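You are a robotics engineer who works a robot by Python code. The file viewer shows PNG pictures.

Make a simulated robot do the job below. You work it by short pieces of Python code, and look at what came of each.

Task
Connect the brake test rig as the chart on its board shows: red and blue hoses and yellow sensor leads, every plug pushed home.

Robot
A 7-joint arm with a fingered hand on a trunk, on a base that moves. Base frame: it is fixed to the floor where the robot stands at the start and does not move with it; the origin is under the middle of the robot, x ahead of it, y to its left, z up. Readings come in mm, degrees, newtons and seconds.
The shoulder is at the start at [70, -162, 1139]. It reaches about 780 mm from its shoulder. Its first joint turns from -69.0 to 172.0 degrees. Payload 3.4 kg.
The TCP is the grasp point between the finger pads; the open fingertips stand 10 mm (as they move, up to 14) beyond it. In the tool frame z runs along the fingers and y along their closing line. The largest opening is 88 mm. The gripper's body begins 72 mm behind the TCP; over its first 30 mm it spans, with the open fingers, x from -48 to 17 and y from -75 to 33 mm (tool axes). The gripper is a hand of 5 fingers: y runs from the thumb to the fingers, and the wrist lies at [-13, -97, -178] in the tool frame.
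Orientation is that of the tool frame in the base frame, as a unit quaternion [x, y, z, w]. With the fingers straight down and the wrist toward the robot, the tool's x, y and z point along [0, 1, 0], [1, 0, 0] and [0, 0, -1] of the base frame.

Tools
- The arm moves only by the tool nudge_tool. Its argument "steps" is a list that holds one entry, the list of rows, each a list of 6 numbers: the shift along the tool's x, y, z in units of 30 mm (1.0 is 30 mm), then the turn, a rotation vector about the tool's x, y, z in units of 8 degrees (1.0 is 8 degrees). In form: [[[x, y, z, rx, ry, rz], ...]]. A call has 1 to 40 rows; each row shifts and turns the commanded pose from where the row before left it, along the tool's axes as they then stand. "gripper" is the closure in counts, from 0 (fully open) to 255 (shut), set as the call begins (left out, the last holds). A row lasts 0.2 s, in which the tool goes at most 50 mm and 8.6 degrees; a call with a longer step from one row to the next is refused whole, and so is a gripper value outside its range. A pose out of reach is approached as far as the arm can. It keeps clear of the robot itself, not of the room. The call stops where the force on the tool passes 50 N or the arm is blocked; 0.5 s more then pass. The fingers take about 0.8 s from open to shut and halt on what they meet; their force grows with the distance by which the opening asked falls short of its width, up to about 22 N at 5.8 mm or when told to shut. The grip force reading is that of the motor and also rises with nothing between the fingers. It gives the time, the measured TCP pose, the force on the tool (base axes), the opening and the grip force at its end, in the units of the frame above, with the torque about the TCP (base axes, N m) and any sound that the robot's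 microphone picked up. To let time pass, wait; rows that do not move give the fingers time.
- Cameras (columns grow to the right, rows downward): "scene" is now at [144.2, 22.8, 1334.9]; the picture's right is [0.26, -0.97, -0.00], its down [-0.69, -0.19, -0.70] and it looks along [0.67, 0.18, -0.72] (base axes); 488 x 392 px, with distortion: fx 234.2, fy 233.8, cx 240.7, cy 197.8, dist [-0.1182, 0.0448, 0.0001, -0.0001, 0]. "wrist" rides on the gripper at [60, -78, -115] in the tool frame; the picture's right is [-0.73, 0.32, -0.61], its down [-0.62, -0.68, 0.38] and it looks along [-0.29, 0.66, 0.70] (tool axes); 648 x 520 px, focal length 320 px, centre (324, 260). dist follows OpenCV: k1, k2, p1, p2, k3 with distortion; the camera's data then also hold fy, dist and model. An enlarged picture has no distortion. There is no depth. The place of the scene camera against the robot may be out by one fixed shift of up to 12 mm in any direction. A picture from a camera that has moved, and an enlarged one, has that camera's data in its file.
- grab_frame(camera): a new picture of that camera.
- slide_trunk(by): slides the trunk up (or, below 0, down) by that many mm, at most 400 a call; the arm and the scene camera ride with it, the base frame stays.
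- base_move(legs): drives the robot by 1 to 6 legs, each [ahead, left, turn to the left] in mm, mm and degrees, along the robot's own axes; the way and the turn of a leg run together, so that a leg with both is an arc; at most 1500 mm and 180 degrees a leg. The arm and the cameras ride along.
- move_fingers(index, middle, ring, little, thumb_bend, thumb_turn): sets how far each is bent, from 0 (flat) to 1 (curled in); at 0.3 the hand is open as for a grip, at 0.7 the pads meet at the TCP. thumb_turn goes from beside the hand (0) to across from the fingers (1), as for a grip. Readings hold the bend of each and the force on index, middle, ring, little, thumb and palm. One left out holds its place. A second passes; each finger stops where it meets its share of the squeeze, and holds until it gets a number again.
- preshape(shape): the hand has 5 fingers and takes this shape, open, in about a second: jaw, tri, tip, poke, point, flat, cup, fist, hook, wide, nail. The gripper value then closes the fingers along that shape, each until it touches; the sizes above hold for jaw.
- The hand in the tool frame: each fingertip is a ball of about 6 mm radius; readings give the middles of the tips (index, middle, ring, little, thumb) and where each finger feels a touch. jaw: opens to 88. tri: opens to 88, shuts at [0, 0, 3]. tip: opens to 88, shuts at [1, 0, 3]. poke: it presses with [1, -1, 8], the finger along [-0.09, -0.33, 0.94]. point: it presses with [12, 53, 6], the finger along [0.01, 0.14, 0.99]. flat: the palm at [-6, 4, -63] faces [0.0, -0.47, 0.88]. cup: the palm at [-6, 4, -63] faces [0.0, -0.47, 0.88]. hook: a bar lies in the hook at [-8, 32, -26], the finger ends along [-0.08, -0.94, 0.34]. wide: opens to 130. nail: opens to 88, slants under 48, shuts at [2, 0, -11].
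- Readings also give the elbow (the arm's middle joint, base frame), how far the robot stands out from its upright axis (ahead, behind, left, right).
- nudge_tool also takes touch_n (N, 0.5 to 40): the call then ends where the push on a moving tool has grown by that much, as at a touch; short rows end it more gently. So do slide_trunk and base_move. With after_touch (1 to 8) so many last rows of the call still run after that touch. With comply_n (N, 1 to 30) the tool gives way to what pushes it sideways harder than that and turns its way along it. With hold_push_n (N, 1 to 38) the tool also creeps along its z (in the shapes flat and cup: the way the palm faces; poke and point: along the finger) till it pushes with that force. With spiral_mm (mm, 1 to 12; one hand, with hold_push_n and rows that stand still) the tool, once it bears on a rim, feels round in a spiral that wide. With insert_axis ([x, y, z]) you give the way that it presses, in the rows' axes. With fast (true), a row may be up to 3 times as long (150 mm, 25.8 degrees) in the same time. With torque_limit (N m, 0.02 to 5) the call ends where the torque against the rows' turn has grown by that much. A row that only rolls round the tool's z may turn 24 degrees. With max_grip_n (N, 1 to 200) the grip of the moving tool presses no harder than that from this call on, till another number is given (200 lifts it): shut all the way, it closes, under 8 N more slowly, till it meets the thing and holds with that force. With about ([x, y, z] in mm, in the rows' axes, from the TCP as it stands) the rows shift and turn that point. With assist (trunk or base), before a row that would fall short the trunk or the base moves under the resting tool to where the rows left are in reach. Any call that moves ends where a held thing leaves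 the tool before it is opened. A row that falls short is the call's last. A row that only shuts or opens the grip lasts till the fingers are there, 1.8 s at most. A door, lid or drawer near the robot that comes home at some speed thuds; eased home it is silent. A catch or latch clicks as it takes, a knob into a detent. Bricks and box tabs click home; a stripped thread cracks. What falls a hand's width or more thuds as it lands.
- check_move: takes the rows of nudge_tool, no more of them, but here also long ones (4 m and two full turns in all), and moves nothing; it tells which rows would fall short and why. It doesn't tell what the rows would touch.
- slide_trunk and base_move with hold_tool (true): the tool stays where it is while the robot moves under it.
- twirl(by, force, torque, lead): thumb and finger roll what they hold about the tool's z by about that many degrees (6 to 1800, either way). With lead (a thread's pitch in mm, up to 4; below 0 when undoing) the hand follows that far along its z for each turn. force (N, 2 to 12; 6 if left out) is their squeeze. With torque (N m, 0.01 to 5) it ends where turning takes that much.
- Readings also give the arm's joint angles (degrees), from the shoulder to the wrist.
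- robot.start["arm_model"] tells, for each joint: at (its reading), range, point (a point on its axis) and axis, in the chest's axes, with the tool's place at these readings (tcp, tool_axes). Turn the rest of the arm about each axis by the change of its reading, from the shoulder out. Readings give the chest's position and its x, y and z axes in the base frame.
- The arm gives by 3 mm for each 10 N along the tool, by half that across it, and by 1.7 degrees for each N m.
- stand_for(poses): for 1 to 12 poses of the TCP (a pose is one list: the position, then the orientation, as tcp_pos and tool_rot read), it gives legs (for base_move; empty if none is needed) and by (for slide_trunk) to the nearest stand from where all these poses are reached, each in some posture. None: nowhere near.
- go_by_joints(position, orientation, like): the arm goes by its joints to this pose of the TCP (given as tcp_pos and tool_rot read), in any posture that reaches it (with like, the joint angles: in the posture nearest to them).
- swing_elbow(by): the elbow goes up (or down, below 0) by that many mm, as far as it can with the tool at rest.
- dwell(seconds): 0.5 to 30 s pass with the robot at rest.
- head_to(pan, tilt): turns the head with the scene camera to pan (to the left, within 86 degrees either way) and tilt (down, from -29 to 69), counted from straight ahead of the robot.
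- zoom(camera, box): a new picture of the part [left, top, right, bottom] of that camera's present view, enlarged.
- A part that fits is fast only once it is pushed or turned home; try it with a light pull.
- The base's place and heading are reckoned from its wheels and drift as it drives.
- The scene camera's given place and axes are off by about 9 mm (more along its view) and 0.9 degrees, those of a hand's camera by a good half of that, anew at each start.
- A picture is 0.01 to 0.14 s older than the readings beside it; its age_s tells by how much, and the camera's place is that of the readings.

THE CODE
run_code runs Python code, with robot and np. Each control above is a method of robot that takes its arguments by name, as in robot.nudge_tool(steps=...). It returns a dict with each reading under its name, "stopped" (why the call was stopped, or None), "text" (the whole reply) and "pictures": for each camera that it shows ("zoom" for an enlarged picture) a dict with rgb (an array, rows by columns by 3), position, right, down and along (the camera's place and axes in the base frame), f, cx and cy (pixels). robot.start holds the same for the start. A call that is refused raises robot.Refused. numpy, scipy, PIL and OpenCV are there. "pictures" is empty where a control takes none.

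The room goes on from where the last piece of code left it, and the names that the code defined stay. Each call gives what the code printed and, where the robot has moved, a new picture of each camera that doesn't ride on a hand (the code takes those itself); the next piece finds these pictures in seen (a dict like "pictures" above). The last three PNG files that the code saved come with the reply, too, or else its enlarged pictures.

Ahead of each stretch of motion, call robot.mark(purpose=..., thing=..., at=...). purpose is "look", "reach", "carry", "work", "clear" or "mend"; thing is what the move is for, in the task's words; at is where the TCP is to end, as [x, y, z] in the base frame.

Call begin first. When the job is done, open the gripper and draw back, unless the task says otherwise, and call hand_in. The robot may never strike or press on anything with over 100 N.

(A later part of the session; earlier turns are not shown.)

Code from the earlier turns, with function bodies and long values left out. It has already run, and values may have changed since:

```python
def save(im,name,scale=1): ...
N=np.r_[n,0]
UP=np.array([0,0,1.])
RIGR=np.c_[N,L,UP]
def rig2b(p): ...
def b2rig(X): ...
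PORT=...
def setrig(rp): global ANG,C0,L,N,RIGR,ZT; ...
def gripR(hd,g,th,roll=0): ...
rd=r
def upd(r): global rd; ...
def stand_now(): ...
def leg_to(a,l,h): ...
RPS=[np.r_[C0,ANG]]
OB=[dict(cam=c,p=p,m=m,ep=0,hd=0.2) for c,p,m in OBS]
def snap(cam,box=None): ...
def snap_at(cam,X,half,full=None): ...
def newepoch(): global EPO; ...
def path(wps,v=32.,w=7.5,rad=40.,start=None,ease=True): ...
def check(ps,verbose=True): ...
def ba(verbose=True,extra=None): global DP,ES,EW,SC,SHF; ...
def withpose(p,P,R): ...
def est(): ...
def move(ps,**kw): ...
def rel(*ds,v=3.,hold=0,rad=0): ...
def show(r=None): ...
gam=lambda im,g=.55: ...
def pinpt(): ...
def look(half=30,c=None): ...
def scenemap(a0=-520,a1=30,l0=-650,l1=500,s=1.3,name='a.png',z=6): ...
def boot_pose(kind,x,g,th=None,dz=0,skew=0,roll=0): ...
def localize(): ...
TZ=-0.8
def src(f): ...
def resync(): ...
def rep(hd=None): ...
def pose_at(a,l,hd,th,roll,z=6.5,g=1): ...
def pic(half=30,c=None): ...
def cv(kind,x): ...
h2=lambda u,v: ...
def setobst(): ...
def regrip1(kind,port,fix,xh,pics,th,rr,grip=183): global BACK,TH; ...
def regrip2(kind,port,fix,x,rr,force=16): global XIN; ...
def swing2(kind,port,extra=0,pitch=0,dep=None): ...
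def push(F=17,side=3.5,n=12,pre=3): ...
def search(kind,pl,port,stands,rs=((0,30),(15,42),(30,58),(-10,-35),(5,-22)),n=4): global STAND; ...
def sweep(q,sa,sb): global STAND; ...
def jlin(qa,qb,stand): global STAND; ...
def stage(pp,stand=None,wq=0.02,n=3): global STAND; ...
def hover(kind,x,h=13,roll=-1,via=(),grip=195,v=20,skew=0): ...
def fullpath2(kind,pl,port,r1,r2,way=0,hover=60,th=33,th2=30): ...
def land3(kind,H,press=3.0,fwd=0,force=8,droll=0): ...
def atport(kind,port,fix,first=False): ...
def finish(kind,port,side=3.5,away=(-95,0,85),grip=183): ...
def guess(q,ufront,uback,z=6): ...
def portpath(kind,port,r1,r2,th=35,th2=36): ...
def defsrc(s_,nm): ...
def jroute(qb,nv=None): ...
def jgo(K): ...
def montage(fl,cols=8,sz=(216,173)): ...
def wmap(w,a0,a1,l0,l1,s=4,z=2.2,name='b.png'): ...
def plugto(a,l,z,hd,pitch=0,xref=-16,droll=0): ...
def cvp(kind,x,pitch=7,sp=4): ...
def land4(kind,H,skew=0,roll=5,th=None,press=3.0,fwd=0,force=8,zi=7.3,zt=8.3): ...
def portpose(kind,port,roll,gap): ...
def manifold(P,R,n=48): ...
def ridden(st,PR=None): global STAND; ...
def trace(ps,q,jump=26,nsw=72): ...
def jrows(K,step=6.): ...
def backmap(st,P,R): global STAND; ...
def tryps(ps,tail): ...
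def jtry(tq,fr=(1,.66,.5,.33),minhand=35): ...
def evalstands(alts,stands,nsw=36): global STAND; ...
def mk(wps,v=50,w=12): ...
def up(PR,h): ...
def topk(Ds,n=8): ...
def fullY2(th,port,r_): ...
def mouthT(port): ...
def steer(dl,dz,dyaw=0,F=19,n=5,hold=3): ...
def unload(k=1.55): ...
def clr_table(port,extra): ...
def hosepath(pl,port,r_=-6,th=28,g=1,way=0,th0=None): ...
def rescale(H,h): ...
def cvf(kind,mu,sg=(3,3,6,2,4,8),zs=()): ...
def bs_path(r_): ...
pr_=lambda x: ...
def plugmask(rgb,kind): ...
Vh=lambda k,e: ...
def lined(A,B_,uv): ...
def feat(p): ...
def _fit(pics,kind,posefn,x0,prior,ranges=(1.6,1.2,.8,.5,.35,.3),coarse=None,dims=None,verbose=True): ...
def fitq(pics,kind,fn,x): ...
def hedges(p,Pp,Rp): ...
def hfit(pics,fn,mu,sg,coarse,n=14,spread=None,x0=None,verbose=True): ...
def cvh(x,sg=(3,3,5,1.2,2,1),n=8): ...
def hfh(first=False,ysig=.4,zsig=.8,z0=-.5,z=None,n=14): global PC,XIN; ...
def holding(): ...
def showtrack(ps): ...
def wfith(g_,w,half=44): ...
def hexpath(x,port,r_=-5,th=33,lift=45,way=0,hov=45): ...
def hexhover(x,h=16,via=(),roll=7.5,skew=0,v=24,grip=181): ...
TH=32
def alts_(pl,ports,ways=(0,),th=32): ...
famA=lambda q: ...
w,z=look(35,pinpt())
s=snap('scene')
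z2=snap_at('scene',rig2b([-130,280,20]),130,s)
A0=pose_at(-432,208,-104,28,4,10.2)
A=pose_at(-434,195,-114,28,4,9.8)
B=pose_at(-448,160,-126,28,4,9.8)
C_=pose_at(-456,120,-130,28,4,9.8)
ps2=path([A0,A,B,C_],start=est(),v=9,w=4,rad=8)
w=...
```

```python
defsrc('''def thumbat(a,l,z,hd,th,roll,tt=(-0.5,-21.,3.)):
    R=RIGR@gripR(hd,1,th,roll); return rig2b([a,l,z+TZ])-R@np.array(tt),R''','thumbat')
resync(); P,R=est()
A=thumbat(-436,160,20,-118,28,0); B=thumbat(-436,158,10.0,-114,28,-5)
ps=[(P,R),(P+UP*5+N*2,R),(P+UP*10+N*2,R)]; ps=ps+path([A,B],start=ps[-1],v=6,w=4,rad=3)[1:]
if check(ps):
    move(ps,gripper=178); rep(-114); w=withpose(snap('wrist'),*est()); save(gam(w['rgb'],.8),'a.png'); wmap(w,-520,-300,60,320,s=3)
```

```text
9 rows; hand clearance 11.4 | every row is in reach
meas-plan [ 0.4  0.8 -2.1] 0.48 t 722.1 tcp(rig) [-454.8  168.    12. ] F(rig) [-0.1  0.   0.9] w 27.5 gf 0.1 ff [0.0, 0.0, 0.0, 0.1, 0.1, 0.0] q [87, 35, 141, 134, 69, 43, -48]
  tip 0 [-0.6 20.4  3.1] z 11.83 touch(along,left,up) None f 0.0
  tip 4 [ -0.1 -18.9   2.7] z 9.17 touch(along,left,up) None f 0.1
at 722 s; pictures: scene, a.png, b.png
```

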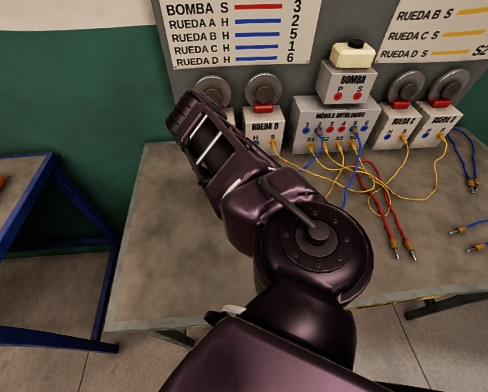

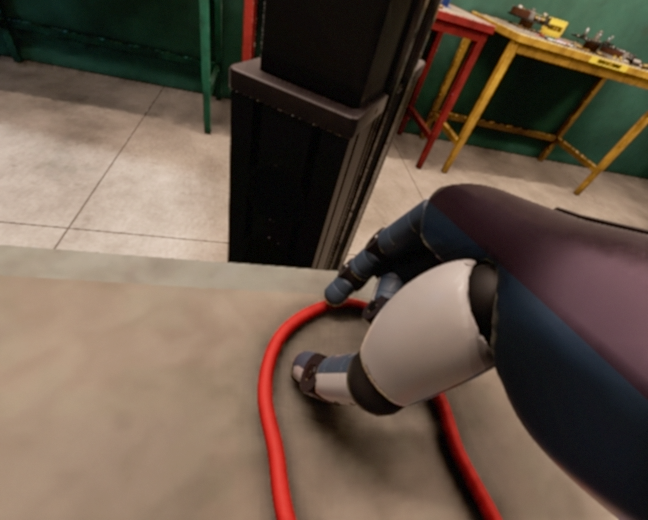

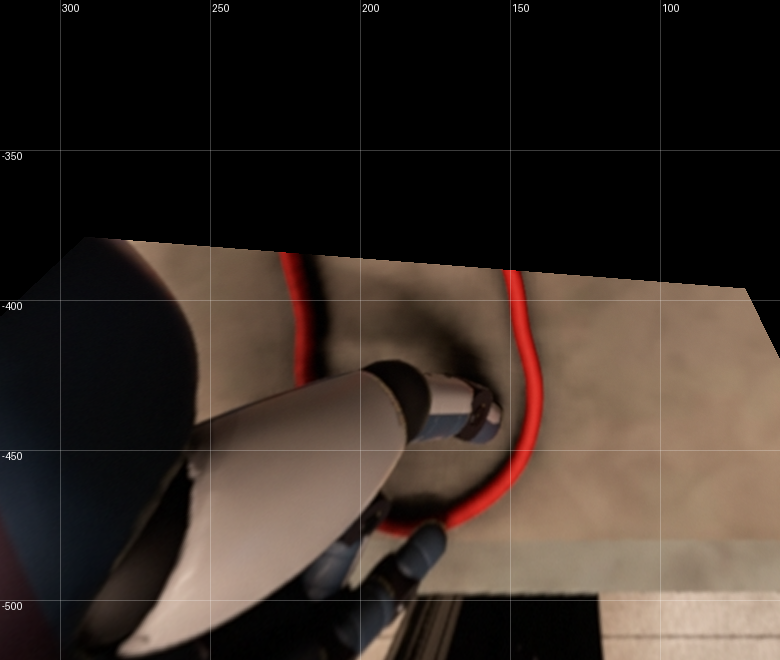

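```python
tt=(-0.3,-22.5,3.)
wp=[thumbat(-445,158,9.9,-114,28,-10,tt),thumbat(-459,145,9.9,-116,28,-10,tt),thumbat(-462,80,9.9,-116,28,-10,tt)]
ps=path(wp,start=est(),v=8,w=4,rad=10)
if check(ps):
    move(ps,gripper=166,touch_n=7); rep(-114); w=withpose(snap('wrist'),*est()); save(gam(w['rgb'],.8),'a.png')
```

```text
14 rows; hand clearance 15.3 | every row is in reach
meas-plan [ 0.1 -0.8  1.5] 0.06 t 726.3 tcp(rig) [-480.6   89.3   18.4] F(rig) [1.1 2.  3. ] w 30.8 gf 0.0 ff [0.0, 0.1, 0.1, 0.1, 0.0, 0.0] q [75, 49, 141, 126, 61, 45, -55]
  tip 0 [ 0.5 22.7  2.8] z 19.66 touch(along,left,up) None f 0.0
  tip 4 [  0.4 -22.9   3.4] z 11.15 touch(along,left,up) None f 0.0
at 726 s; pictures: scene, a.png
```

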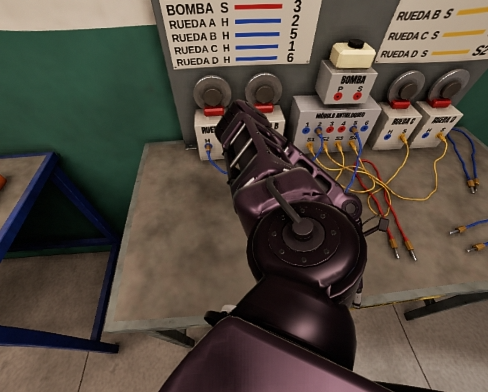

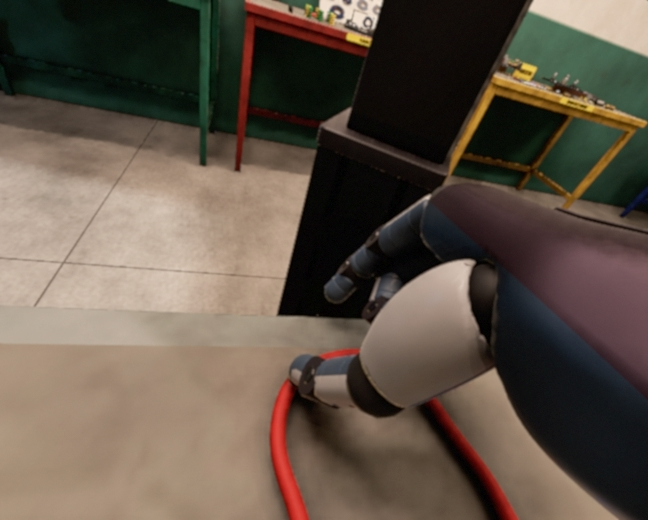

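```python
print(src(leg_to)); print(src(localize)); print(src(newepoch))
move(rel((0,0,-1.0),v=3))
lg=leg_to(-684,62,60); print(lg)
r=upd(robot.base_move(legs=[lg],touch_n=7)); show(); print(r.get('stopped')); resync(); rep(-114)
w=withpose(snap('wrist'),*est()); save(gam(w['rgb'],.8),'a.png'); print(stand_now())
```

```text
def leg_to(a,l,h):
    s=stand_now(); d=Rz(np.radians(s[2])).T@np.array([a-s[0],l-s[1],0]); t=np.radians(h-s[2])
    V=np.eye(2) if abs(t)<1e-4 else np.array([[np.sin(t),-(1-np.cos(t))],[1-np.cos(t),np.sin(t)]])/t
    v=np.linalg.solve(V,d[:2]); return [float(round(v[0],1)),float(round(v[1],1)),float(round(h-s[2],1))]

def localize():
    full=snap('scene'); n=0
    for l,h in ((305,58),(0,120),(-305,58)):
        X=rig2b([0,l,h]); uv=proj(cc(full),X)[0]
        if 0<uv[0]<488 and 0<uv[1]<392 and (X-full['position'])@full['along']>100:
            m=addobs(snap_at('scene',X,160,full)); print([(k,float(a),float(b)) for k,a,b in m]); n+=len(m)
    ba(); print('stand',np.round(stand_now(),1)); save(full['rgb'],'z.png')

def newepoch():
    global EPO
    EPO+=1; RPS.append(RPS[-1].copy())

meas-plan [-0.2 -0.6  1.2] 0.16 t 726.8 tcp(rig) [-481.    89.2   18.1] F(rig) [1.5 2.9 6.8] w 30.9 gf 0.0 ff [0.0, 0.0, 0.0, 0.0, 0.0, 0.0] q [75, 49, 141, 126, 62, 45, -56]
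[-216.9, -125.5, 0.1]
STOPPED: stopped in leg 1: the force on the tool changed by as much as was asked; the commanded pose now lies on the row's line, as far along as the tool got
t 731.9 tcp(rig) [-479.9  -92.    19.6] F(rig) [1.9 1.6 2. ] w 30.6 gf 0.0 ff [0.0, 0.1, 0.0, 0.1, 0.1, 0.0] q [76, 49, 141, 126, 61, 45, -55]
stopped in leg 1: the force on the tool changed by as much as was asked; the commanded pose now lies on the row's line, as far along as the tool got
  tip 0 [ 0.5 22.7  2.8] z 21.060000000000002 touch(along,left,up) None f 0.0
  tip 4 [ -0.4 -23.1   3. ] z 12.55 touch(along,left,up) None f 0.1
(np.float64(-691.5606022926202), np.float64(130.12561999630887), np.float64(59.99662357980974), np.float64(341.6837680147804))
at 732 s; pictures: scene, a.png
```

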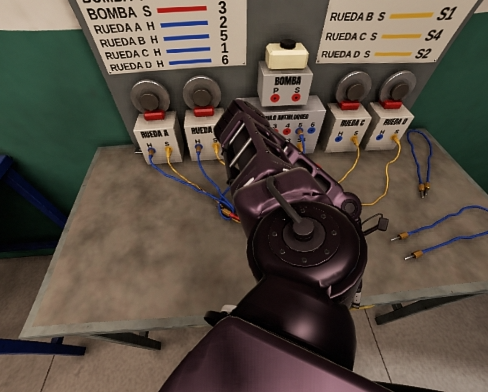

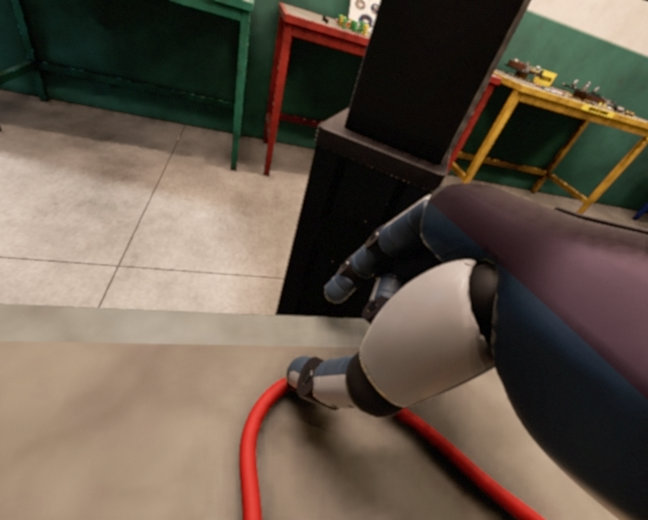

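```python
newepoch(); localize()
s=snap('scene'); z2=snap('scene',[180,160,280,240]); save(gam(z2['rgb'],.7),'a.png'); scenemap(a0=-420,a1=30,l0=50,l1=480,s=2.2,name='b.png'); save(pic(30,pinpt()+N*10),'c.png')
```

```text
[]
[('6', 0.9, 0.3), ('S', 0.9, 0.2), ('P', 0.9, 0.2), ('4', 0.9, 0.4)]
[('DH', 1.0, 0.0), ('CH', 0.9, 0.2)]
rig [716.088 203.884 880.948  15.567] +- [1.873 1.241 0.796 0.16 ] sc 0.0015 cost 53.3 725
 ES [ -6.888   2.864 -23.886  -0.682  -0.045   0.343   0.   ] [ 2.063 -1.031  1.853] 
 EW [-2.51  -0.752  7.11  -0.033 -0.143 -0.108  0.001] +- [0.293 0.309 0.46  0.05  0.047 0.036 0.001]
stand [-690.6  131.8   59.9  341.8]
at 732 s; pictures: a.png, b.png, c.png
```

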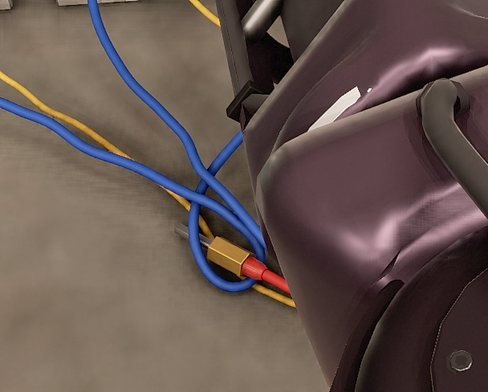

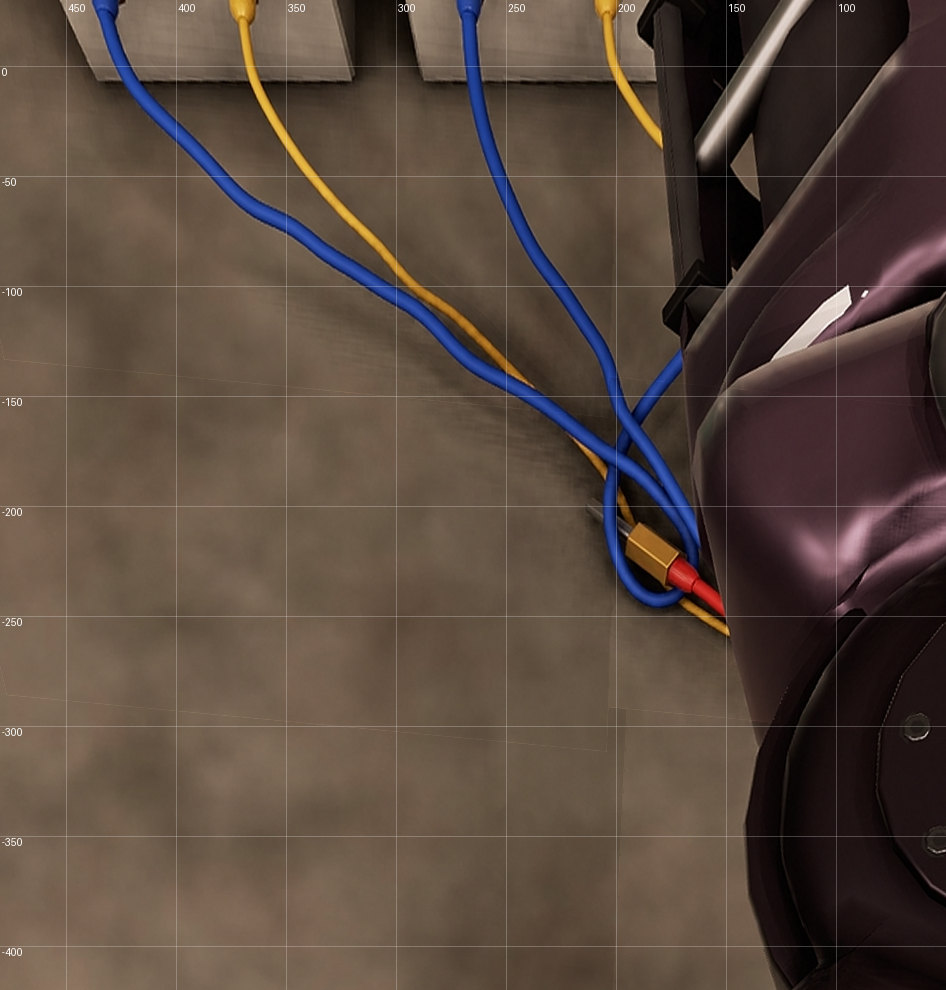

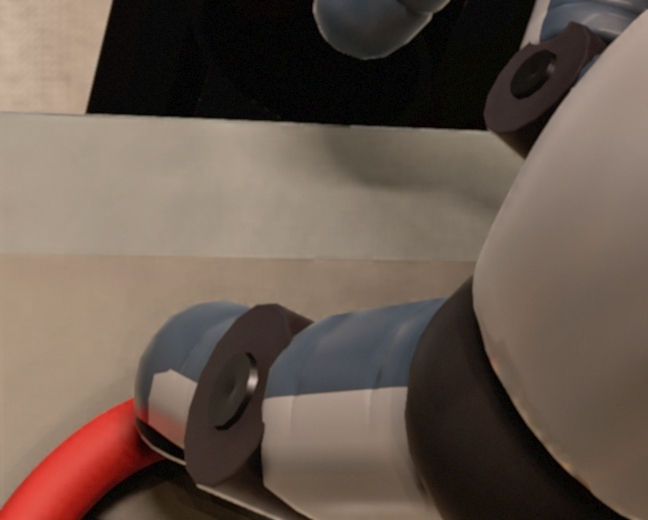

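```python
resync(); w=withpose(snap('wrist'),*est()); wmap(w,-520,-330,-200,50,s=3,name='c.png')
P,R=est(); A=pose_at(-385,-110,-165,30,0,120)
ps=path([(P+UP*30,R),A],start=(P,R),v=24,rad=20); showtrack(ps)
robot.mark(purpose='clear',thing='red hose',at=A[0].tolist())
if check(ps):
    move(ps,gripper=186); w=withpose(snap('wrist'),*est()); save(gam(w['rgb'],.8),'a.png'); scenemap(a0=-520,a1=30,l0=-250,l1=480,s=1.6,name='b.png')
```

```text
margin 9 [[101, 62, 131, 128, 35, 30, -33], [135, 63, 99, 122, 19, 45, -12], [148, 62, 82, 112, 24, 64, -2], [161, 61, 71, 107, 25, 71, 8]]
10 rows; hand clearance 21.3 | every row is in reach
meas-plan [-2.1 -1.4 -1.8] 0.11 t 734.9 tcp(rig) [-385.3 -110.6  119.6] F(rig) [0.4 0.1 1. ] w 22.9 gf 0.1 ff [0.0, 0.0, 0.0, 0.0, 0.1, 0.0] q [127, 64, 86, 108, 40, 81, -8]
at 735 s; pictures: scene, c.png, a.png, b.png
```

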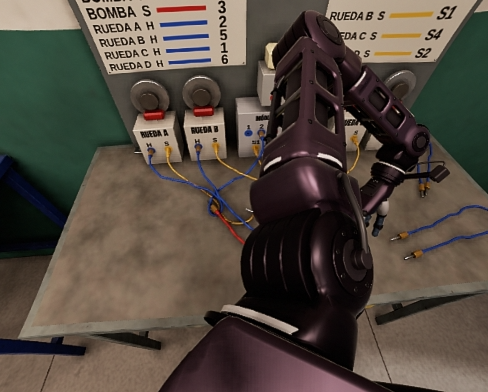

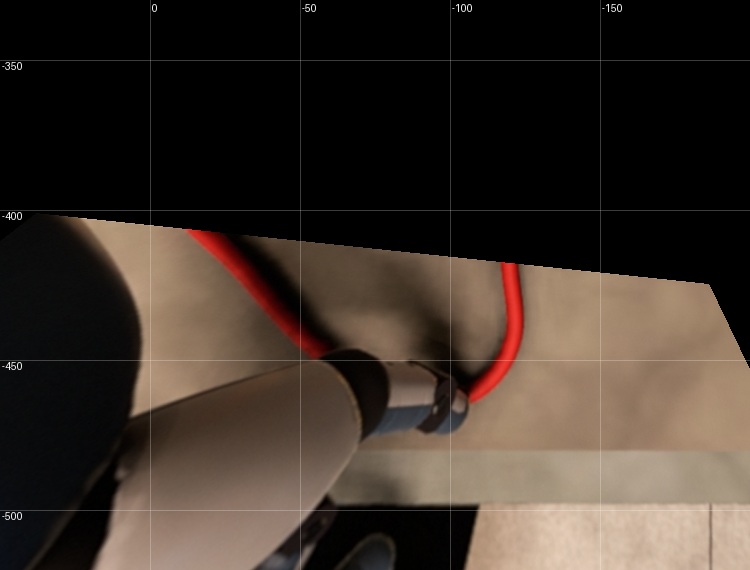

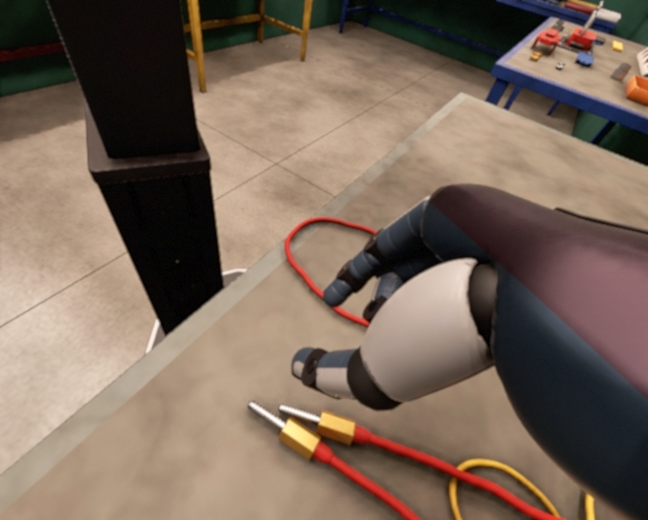

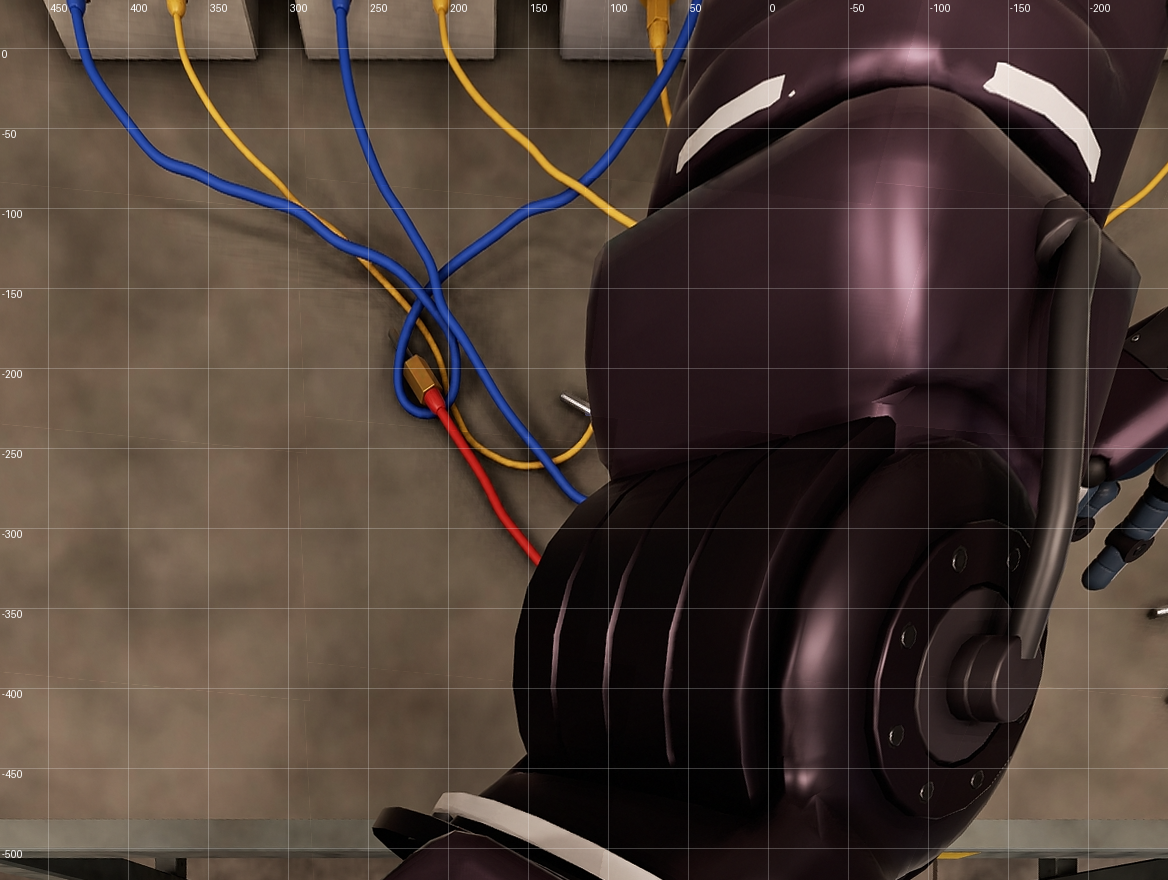

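```python
wmap(w,-500,-220,-200,80,s=3.4,z=6)
ga=pinguess(w,(280,408),(320,420)); gb=pinguess(w,(249,404),(284,427)); print(ga,gb)
xR2a,im=wfith(ga,w); xR2b,im2=wfith(gb,w); save(np.hstack([im,im2]),'a.png')
```

```text
(np.float64(-356.3383163935111), np.float64(-105.14707175819274), np.float64(-158.761995548561)) (np.float64(-372.40233716199356), np.float64(-126.52756724316903), np.float64(-173.88285411493794))
   81.6 [-356.8 -106.7 -160.4   -0.8    0.1    0.6]
   80.9 [-372.8 -127.4 -174.7    1.4   -0.3   -0.2]
at 735 s; pictures: b.png, a.png
```

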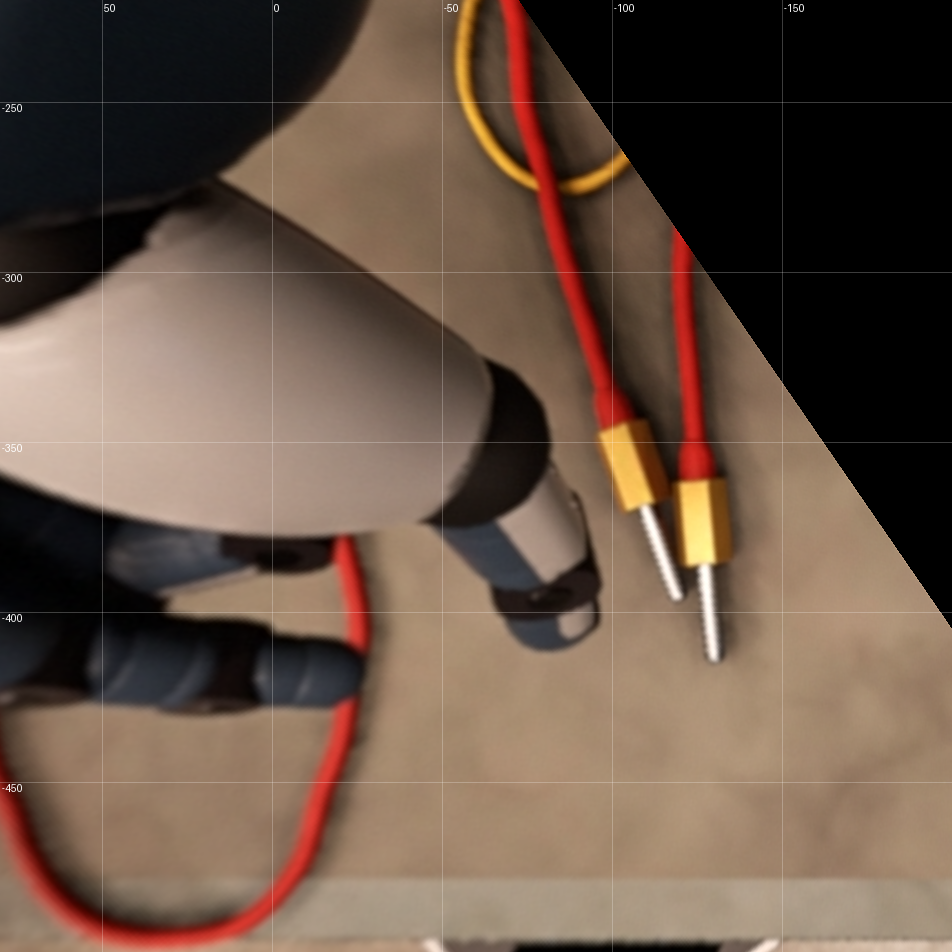

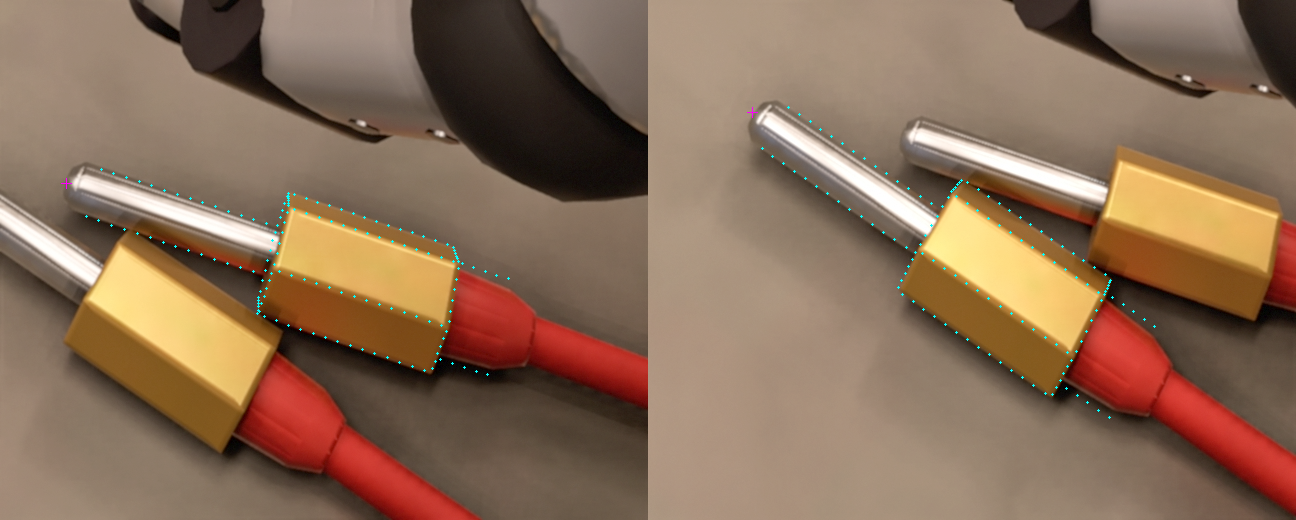

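```python
def r2path(pl,port,th=32):
    a_,l_,hd=pl; c_,s_=np.cos(np.radians(hd)),np.sin(np.radians(hd)); pl_,ph=PORT[port]
    A=pose_at(a_-17*c_,l_-17*s_,hd,th,1.5,7.5)
    return mk([up(A,50),A,up(A,45),pose_at(a_+10,l_-25,hd+22,th,0,95),pose_at(-300,l_-60,-95,th,0,135),pose_at(-200,l_-30,-45,th,-2,max(150,ph)),pose_at(-110,pl_-30,-10,th,-4,ph+25),pose_at(-75,pl_,0,th,-5,ph),pose_at(-22,pl_,0,th,-5,ph)],v=40,w=10)
sn=tuple(np.round(stand_now())); stands=[sn]+[(-684,l,h,z) for l in (90,40,0) for h in (52,60,68) for z in (342,400)]
D3=evalfam([('3',r2path((-357,-104,-162),'3'))],stands,famA); D4=evalfam([('S',r2path((-373,-127,-175),'S'))],stands,famA); topk([D3,D4],5); print([(round(D[sn][0]),D[sn][2]) for D in (D3,D4)])
```

```text
(-684, 90, 52, 400) [(19, '3'), (19, 'S')]
       [127  66 127  99  26  58  28] [127  66 127  99  26  58  28]
       [143  73 109  97  29  61  28] [143  73 109  97  29  61  28]
(-684, 0, 60, 400) [(18, '3'), (18, 'S')]
       [129  65 127 108  35  52  27] [129  65 127 108  35  52  27]
       [117  66 124 108  52  63  15] [117  66 124 108  52  63  15]
(-684, 40, 60, 400) [(20, '3'), (17, 'S')]
       [118  65 126 104  41  60  18] [118  65 126 104  41  60  18]
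       [147  74 101 102  37  60  23] [147  74 101 102  37  60  23]
(-684, 0, 68, 400) [(21, '3'), (17, 'S')]
       [129  70 116 106  41  58  19] [129  70 116 106  41  58  19]
       [149  77  93 105  45  62  18] [149  77  93 105  45  62  18]
(-684, 0, 60, 342) [(18, '3'), (17, 'S')]
       [132  54 117 115  39  60  21] [132  54 117 115  39  60  21]
       [142  61 103 115  42  62  21] [142  61 103 115  42  62  21]
[(11, array([[151.439,  68.608,  89.437,  94.874,  25.11 ,  70.137,  19.807],
       [151.439,  68.608,  89.437,  94.874,  25.11 ,  70.137,  19.807]])), (2, array([[155.219,  74.722,  75.97 ,  89.843,  35.411,  78.652,  17.029],
       [155.219,  74.722,  75.97 ,  89.843,  35.411,  78.652,  17.029]]))]
at 735 s; pictures: none, as the robot has not moved
```

```python
Pg,Rg=boot_pose('h',xR2a,1,roll=1.5); robot.mark(purpose='reach',thing='plug of the right red hose',at=Pg.tolist())
r=upd(robot.base_move(legs=[leg_to(-684,25,60)],hold_tool=True)); show(); print(r.get('stopped')); resync(); newepoch(); localize(); resync()
scenemap(a0=-520,a1=30,l0=-50,l1=480,s=2,name='b.png'); w=withpose(snap('wrist'),*est()); xR2a,im=wfith(xR2a[:3],w); xR2b,im2=wfith(xR2b[:3],w); save(np.hstack([im,im2]),'a.png')
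```

```text
t 738.2 tcp(rig) [-385.5 -111.1  119.5] F(rig) [-0.6 -0.7  0.3] w 22.9 gf 0.1 ff [0.0, 0.0, 0.0, 0.0, 0.0, 0.0] q [127, 48, 98, 127, 45, 71, -3]
None
[]
[('1', 0.7, -0.4), ('S1', 5.7, -1.4)]
[]
rig [720.384 201.73  881.074  17.401] +- [3.362 1.591 1.06  1.974] sc 0.0015 cost 69.1 735
 ES [ -6.874   2.872 -23.855  -0.683  -0.047   0.343   0.   ] [ 2.058 -1.026  1.875] 
 EW [-2.505 -0.744  7.104 -0.031 -0.143 -0.109  0.001] +- [0.292 0.309 0.46  0.05  0.047 0.036 0.001]
stand [-681.6   49.6   58.1  340.3]
   24.7 [-360.3 -105.7 -165.1   -0.8   -0.1    0.1]
   20.6 [-360.2 -105.  -163.8   -0.7   -0.1   -0. ]
   20.2 [-363.7 -101.2 -159.8   -0.7    0.3   -0. ]
   28.4 [-379.5 -120.3 -176.9   -0.6   -0.2    0.1]
   27.3 [-379.6 -117.7 -177.    -0.6   -0.5    0.1]
   14.6 [-373.1 -119.9 -176.7   -0.8    0.1   -0. ]
at 738 s; pictures: scene, z.png, b.png, a.png
```

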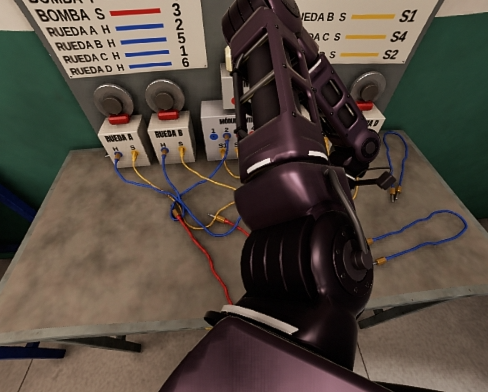

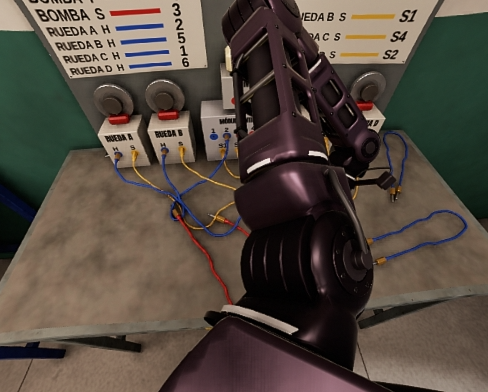

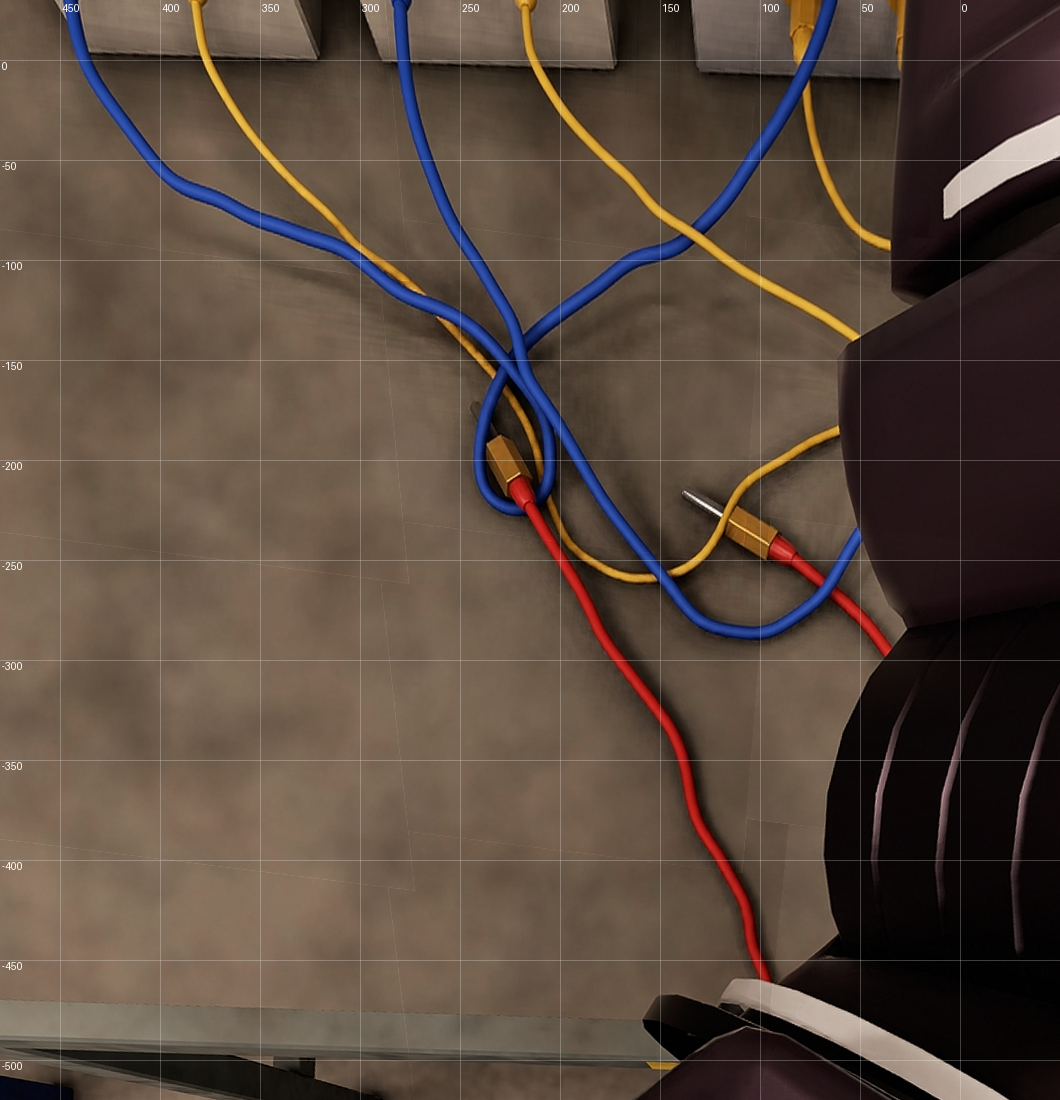

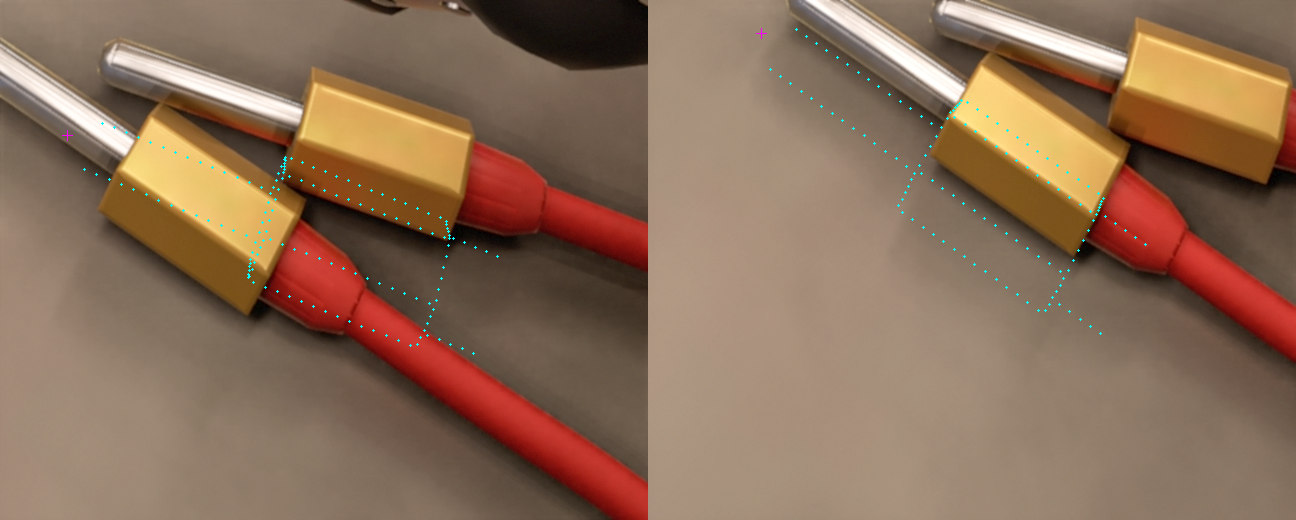

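```python
OB.pop(); RPS[8]=RPS[7].copy(); setrig(RPS[8])
defsrc('''def addobs(p,tol=45,only=None):
    m=[a for a in assoc(cc(p),portpos,tol) if a[0] not in DONE]
    if only is not None: m=[a for a in m if a[0] in only]
    if m: OB.append(dict(cam=p['cam'][0],p={k:v for k,v in p.items() if k!='rgb'},m=m,ep=EPO,hd=p['hd']))
    return [(k,)+tuple(np.round((np.array([u,v])-proj(cc(p),portpos(k))[0])/p['f']*np.linalg.norm(portpos(k)-p['position']),1)) for k,u,v in m]''','addobs')
ba(); resync(); print(stand_now())
w=withpose(snap('wrist'),*est()); xR2a,im=wfith(np.array([-356.8,-106.7,-160.4]),w); xR2b,im2=wfith(np.array([-372.8,-127.4,-174.7]),w); save(np.hstack([im,im2]),'a.png'); wmap(w,-440,-260,-170,-40,s=5,z=4.3)
```

```text
rig [716.088 203.884 880.948  15.567] +- [40.044 40.019  1.06   3.004] sc 0.0015 cost 53.3 729
 ES [ -6.888   2.864 -23.886  -0.682  -0.045   0.343   0.   ] [ 2.063 -1.031  1.853] 
 EW [-2.51  -0.752  7.11  -0.033 -0.143 -0.108  0.001] +- [0.293 0.309 0.46  0.05  0.047 0.036 0.001]
(np.float64(-679.2301083722149), np.float64(24.497844189014643), np.float64(59.93287206001773), np.float64(340.4523302934848))
   83.6 [-356.7 -107.8 -160.6   -0.4   -0.1    0.3]
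   81.5 [-372.6 -128.3 -174.7    0.9   -0.5   -0.1]
at 738 s; pictures: a.png, b.png
```

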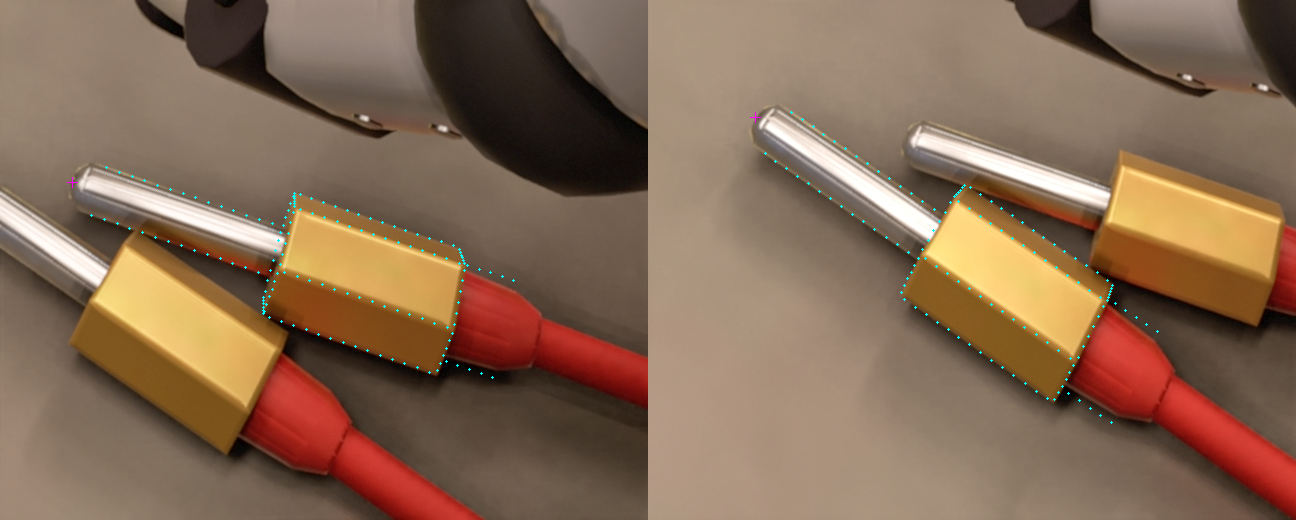

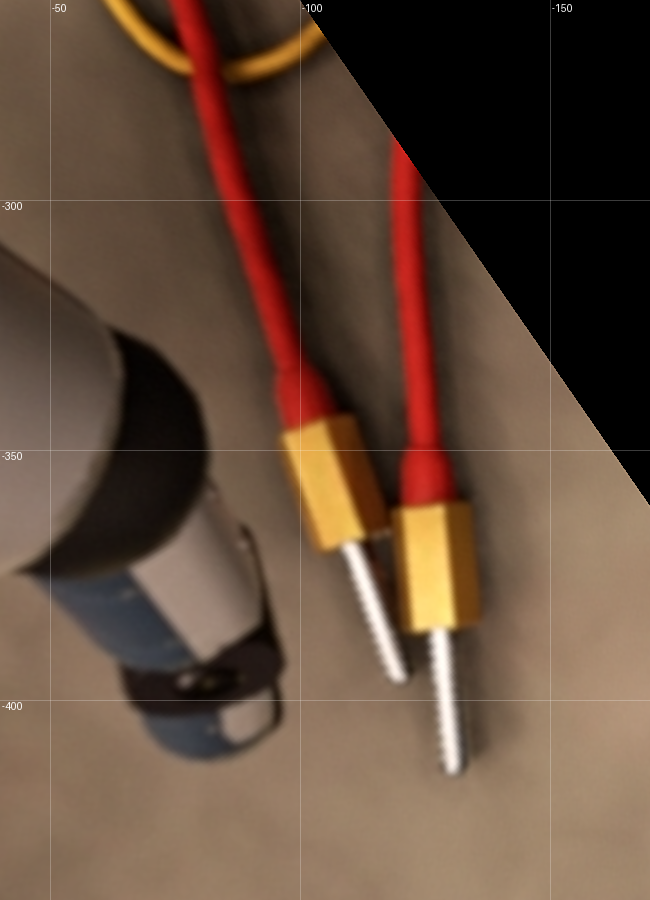

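```python
hd=-163; A=pose_at(-324,-95.0,hd,TH,2,22)
ps=path([up(A,25),A],start=est(),v=20,rad=15)
if check(ps+[up(A,-15)]):
    move(ps,gripper=211); H=cvh(xR2a,sg=(3,3,5,.6,2,1)); print(rd['fingertips']); w=withpose(snap('wrist'),*est()); wmap(w,-400,-260,-170,-40,s=5,z=4.3)
```

```text
10 rows; hand clearance 9.3 | every row is in reach
meas-plan [ 1.7  1.4 -0.6] 0.21 t 740.7 tcp(rig) [-320.2  -91.1   23. ] F(rig) [-0.   0.2  0.2] w 14.4 gf 0.0 ff [0.0, 0.1, 0.0, 0.1, 0.0, 0.0] q [121, 58, 124, 108, 43, 62, 19]
   70.4 [-356.6 -106.8 -160.1   -0.3    0.2   -0.4]
boot - pinch (along,left,up) [ 18.65   1.57 -14.42] yaw 2.9
[[0.6, 14.5, 3.7], [-7.9, -2.3, -39.7], [-20.9, -6.6, -45.5], [-31.1, -6.6, -51.5], [0.6, -14.3, 2.1]]
at 741 s; pictures: scene, a.png, b.png
```

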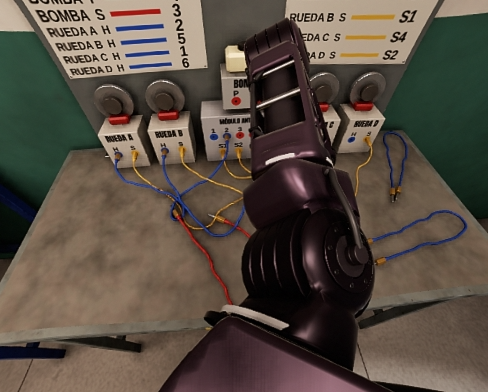

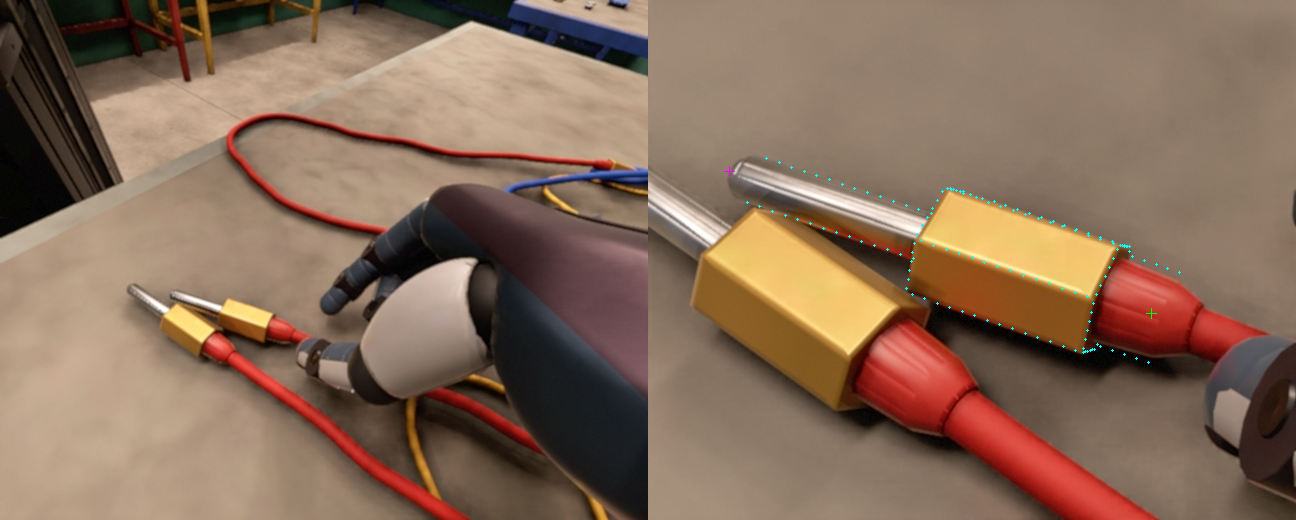

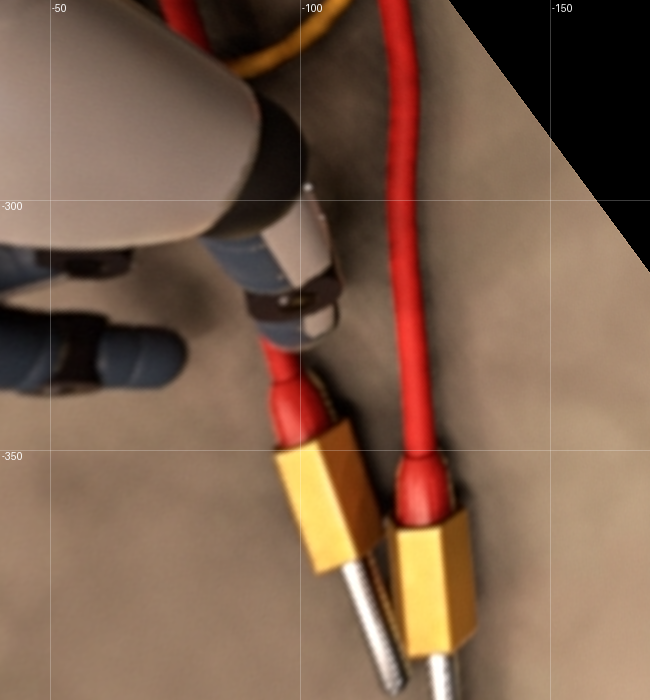

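```python
hd=H['hd']-2; hv=RIGR@np.array([np.cos(np.radians(hd)),np.sin(np.radians(hd)),0]); lv=np.cross(UP,hv); Rn=RIGR@gripR(hd,1,TH,2.); pc=np.array([.6,0,2.9])
def atp(fwd,left,z): 
    X=H['B']+hv*fwd+lv*left; X=X+UP*(z+TZ-b2rig(X)[2]); return X-Rn@pc,Rn
ps=path([atp(-17,-1.5,15),atp(-16,-2,9.6),atp(-7,-4,9.4),atp(-.8,-4.8,9.4)],start=est(),v=4,rad=3)
if check(ps):
    move(ps,touch_n=4); rep(hd)
    if not rd.get('stopped'):
        move([est(),atp(-.8,-3.5,9.4),atp(-.8,-2,9.4),atp(-.8,-1.5,9.4)],gripper=225); rep(hd)
    H=cvh(H['x'],sg=(3,3,5,.6,2,1))
```

```text
9 rows; hand clearance 11.5 | every row is in reach
meas-plan [ 1.2 -2.3  1.1] 0.5 t 742.8 tcp(rig) [-337.4  -97.5   11.5] F(rig) [ 0.   0.5 -0.5] w 14.4 gf 0.2 ff [0.0, 0.1, 0.0, 0.1, 0.0, 0.0] q [120, 60, 125, 110, 44, 58, 16]
  tip 0 [ 0.6 14.5  3.7] z 8.76 touch(along,left,up) None f 0.0
  tip 4 [  0.6 -14.3   2.1] z 11.24 touch(along,left,up) None f 0.0
meas-plan [-1.7 -0.4 -0.3] 0.33 t 743.9 tcp(rig) [-339.2  -98.2   10.8] F(rig) [-0.4  0.  -0.4] w 10.3 gf 3.7 ff [4.7, 0.0, 0.0, 0.0, 4.8, 0.0] q [120, 60, 126, 110, 43, 58, 17]
   > touch: [[0.1, 3.9, 2.5], -, -, -, [0.1, -6.5, 2.3]]
  tip 0 [1.1 6.9 1.9] z 10.13 touch(along,left,up) [-0.5  3.  -0.9] f 4.7
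  tip 4 [ -0.3 -10.1   1.3] z 10.510000000000002 touch(along,left,up) [ 0.9 -3.6 -0.8] f 4.8
   51.4 [-356.8 -105.8 -161.7   -0.2    0.9   -0.3]
boot - pinch (along,left,up) [ 0.86 -0.5  -2.91] yaw 0.4
at 744 s; pictures: scene, a.png
```

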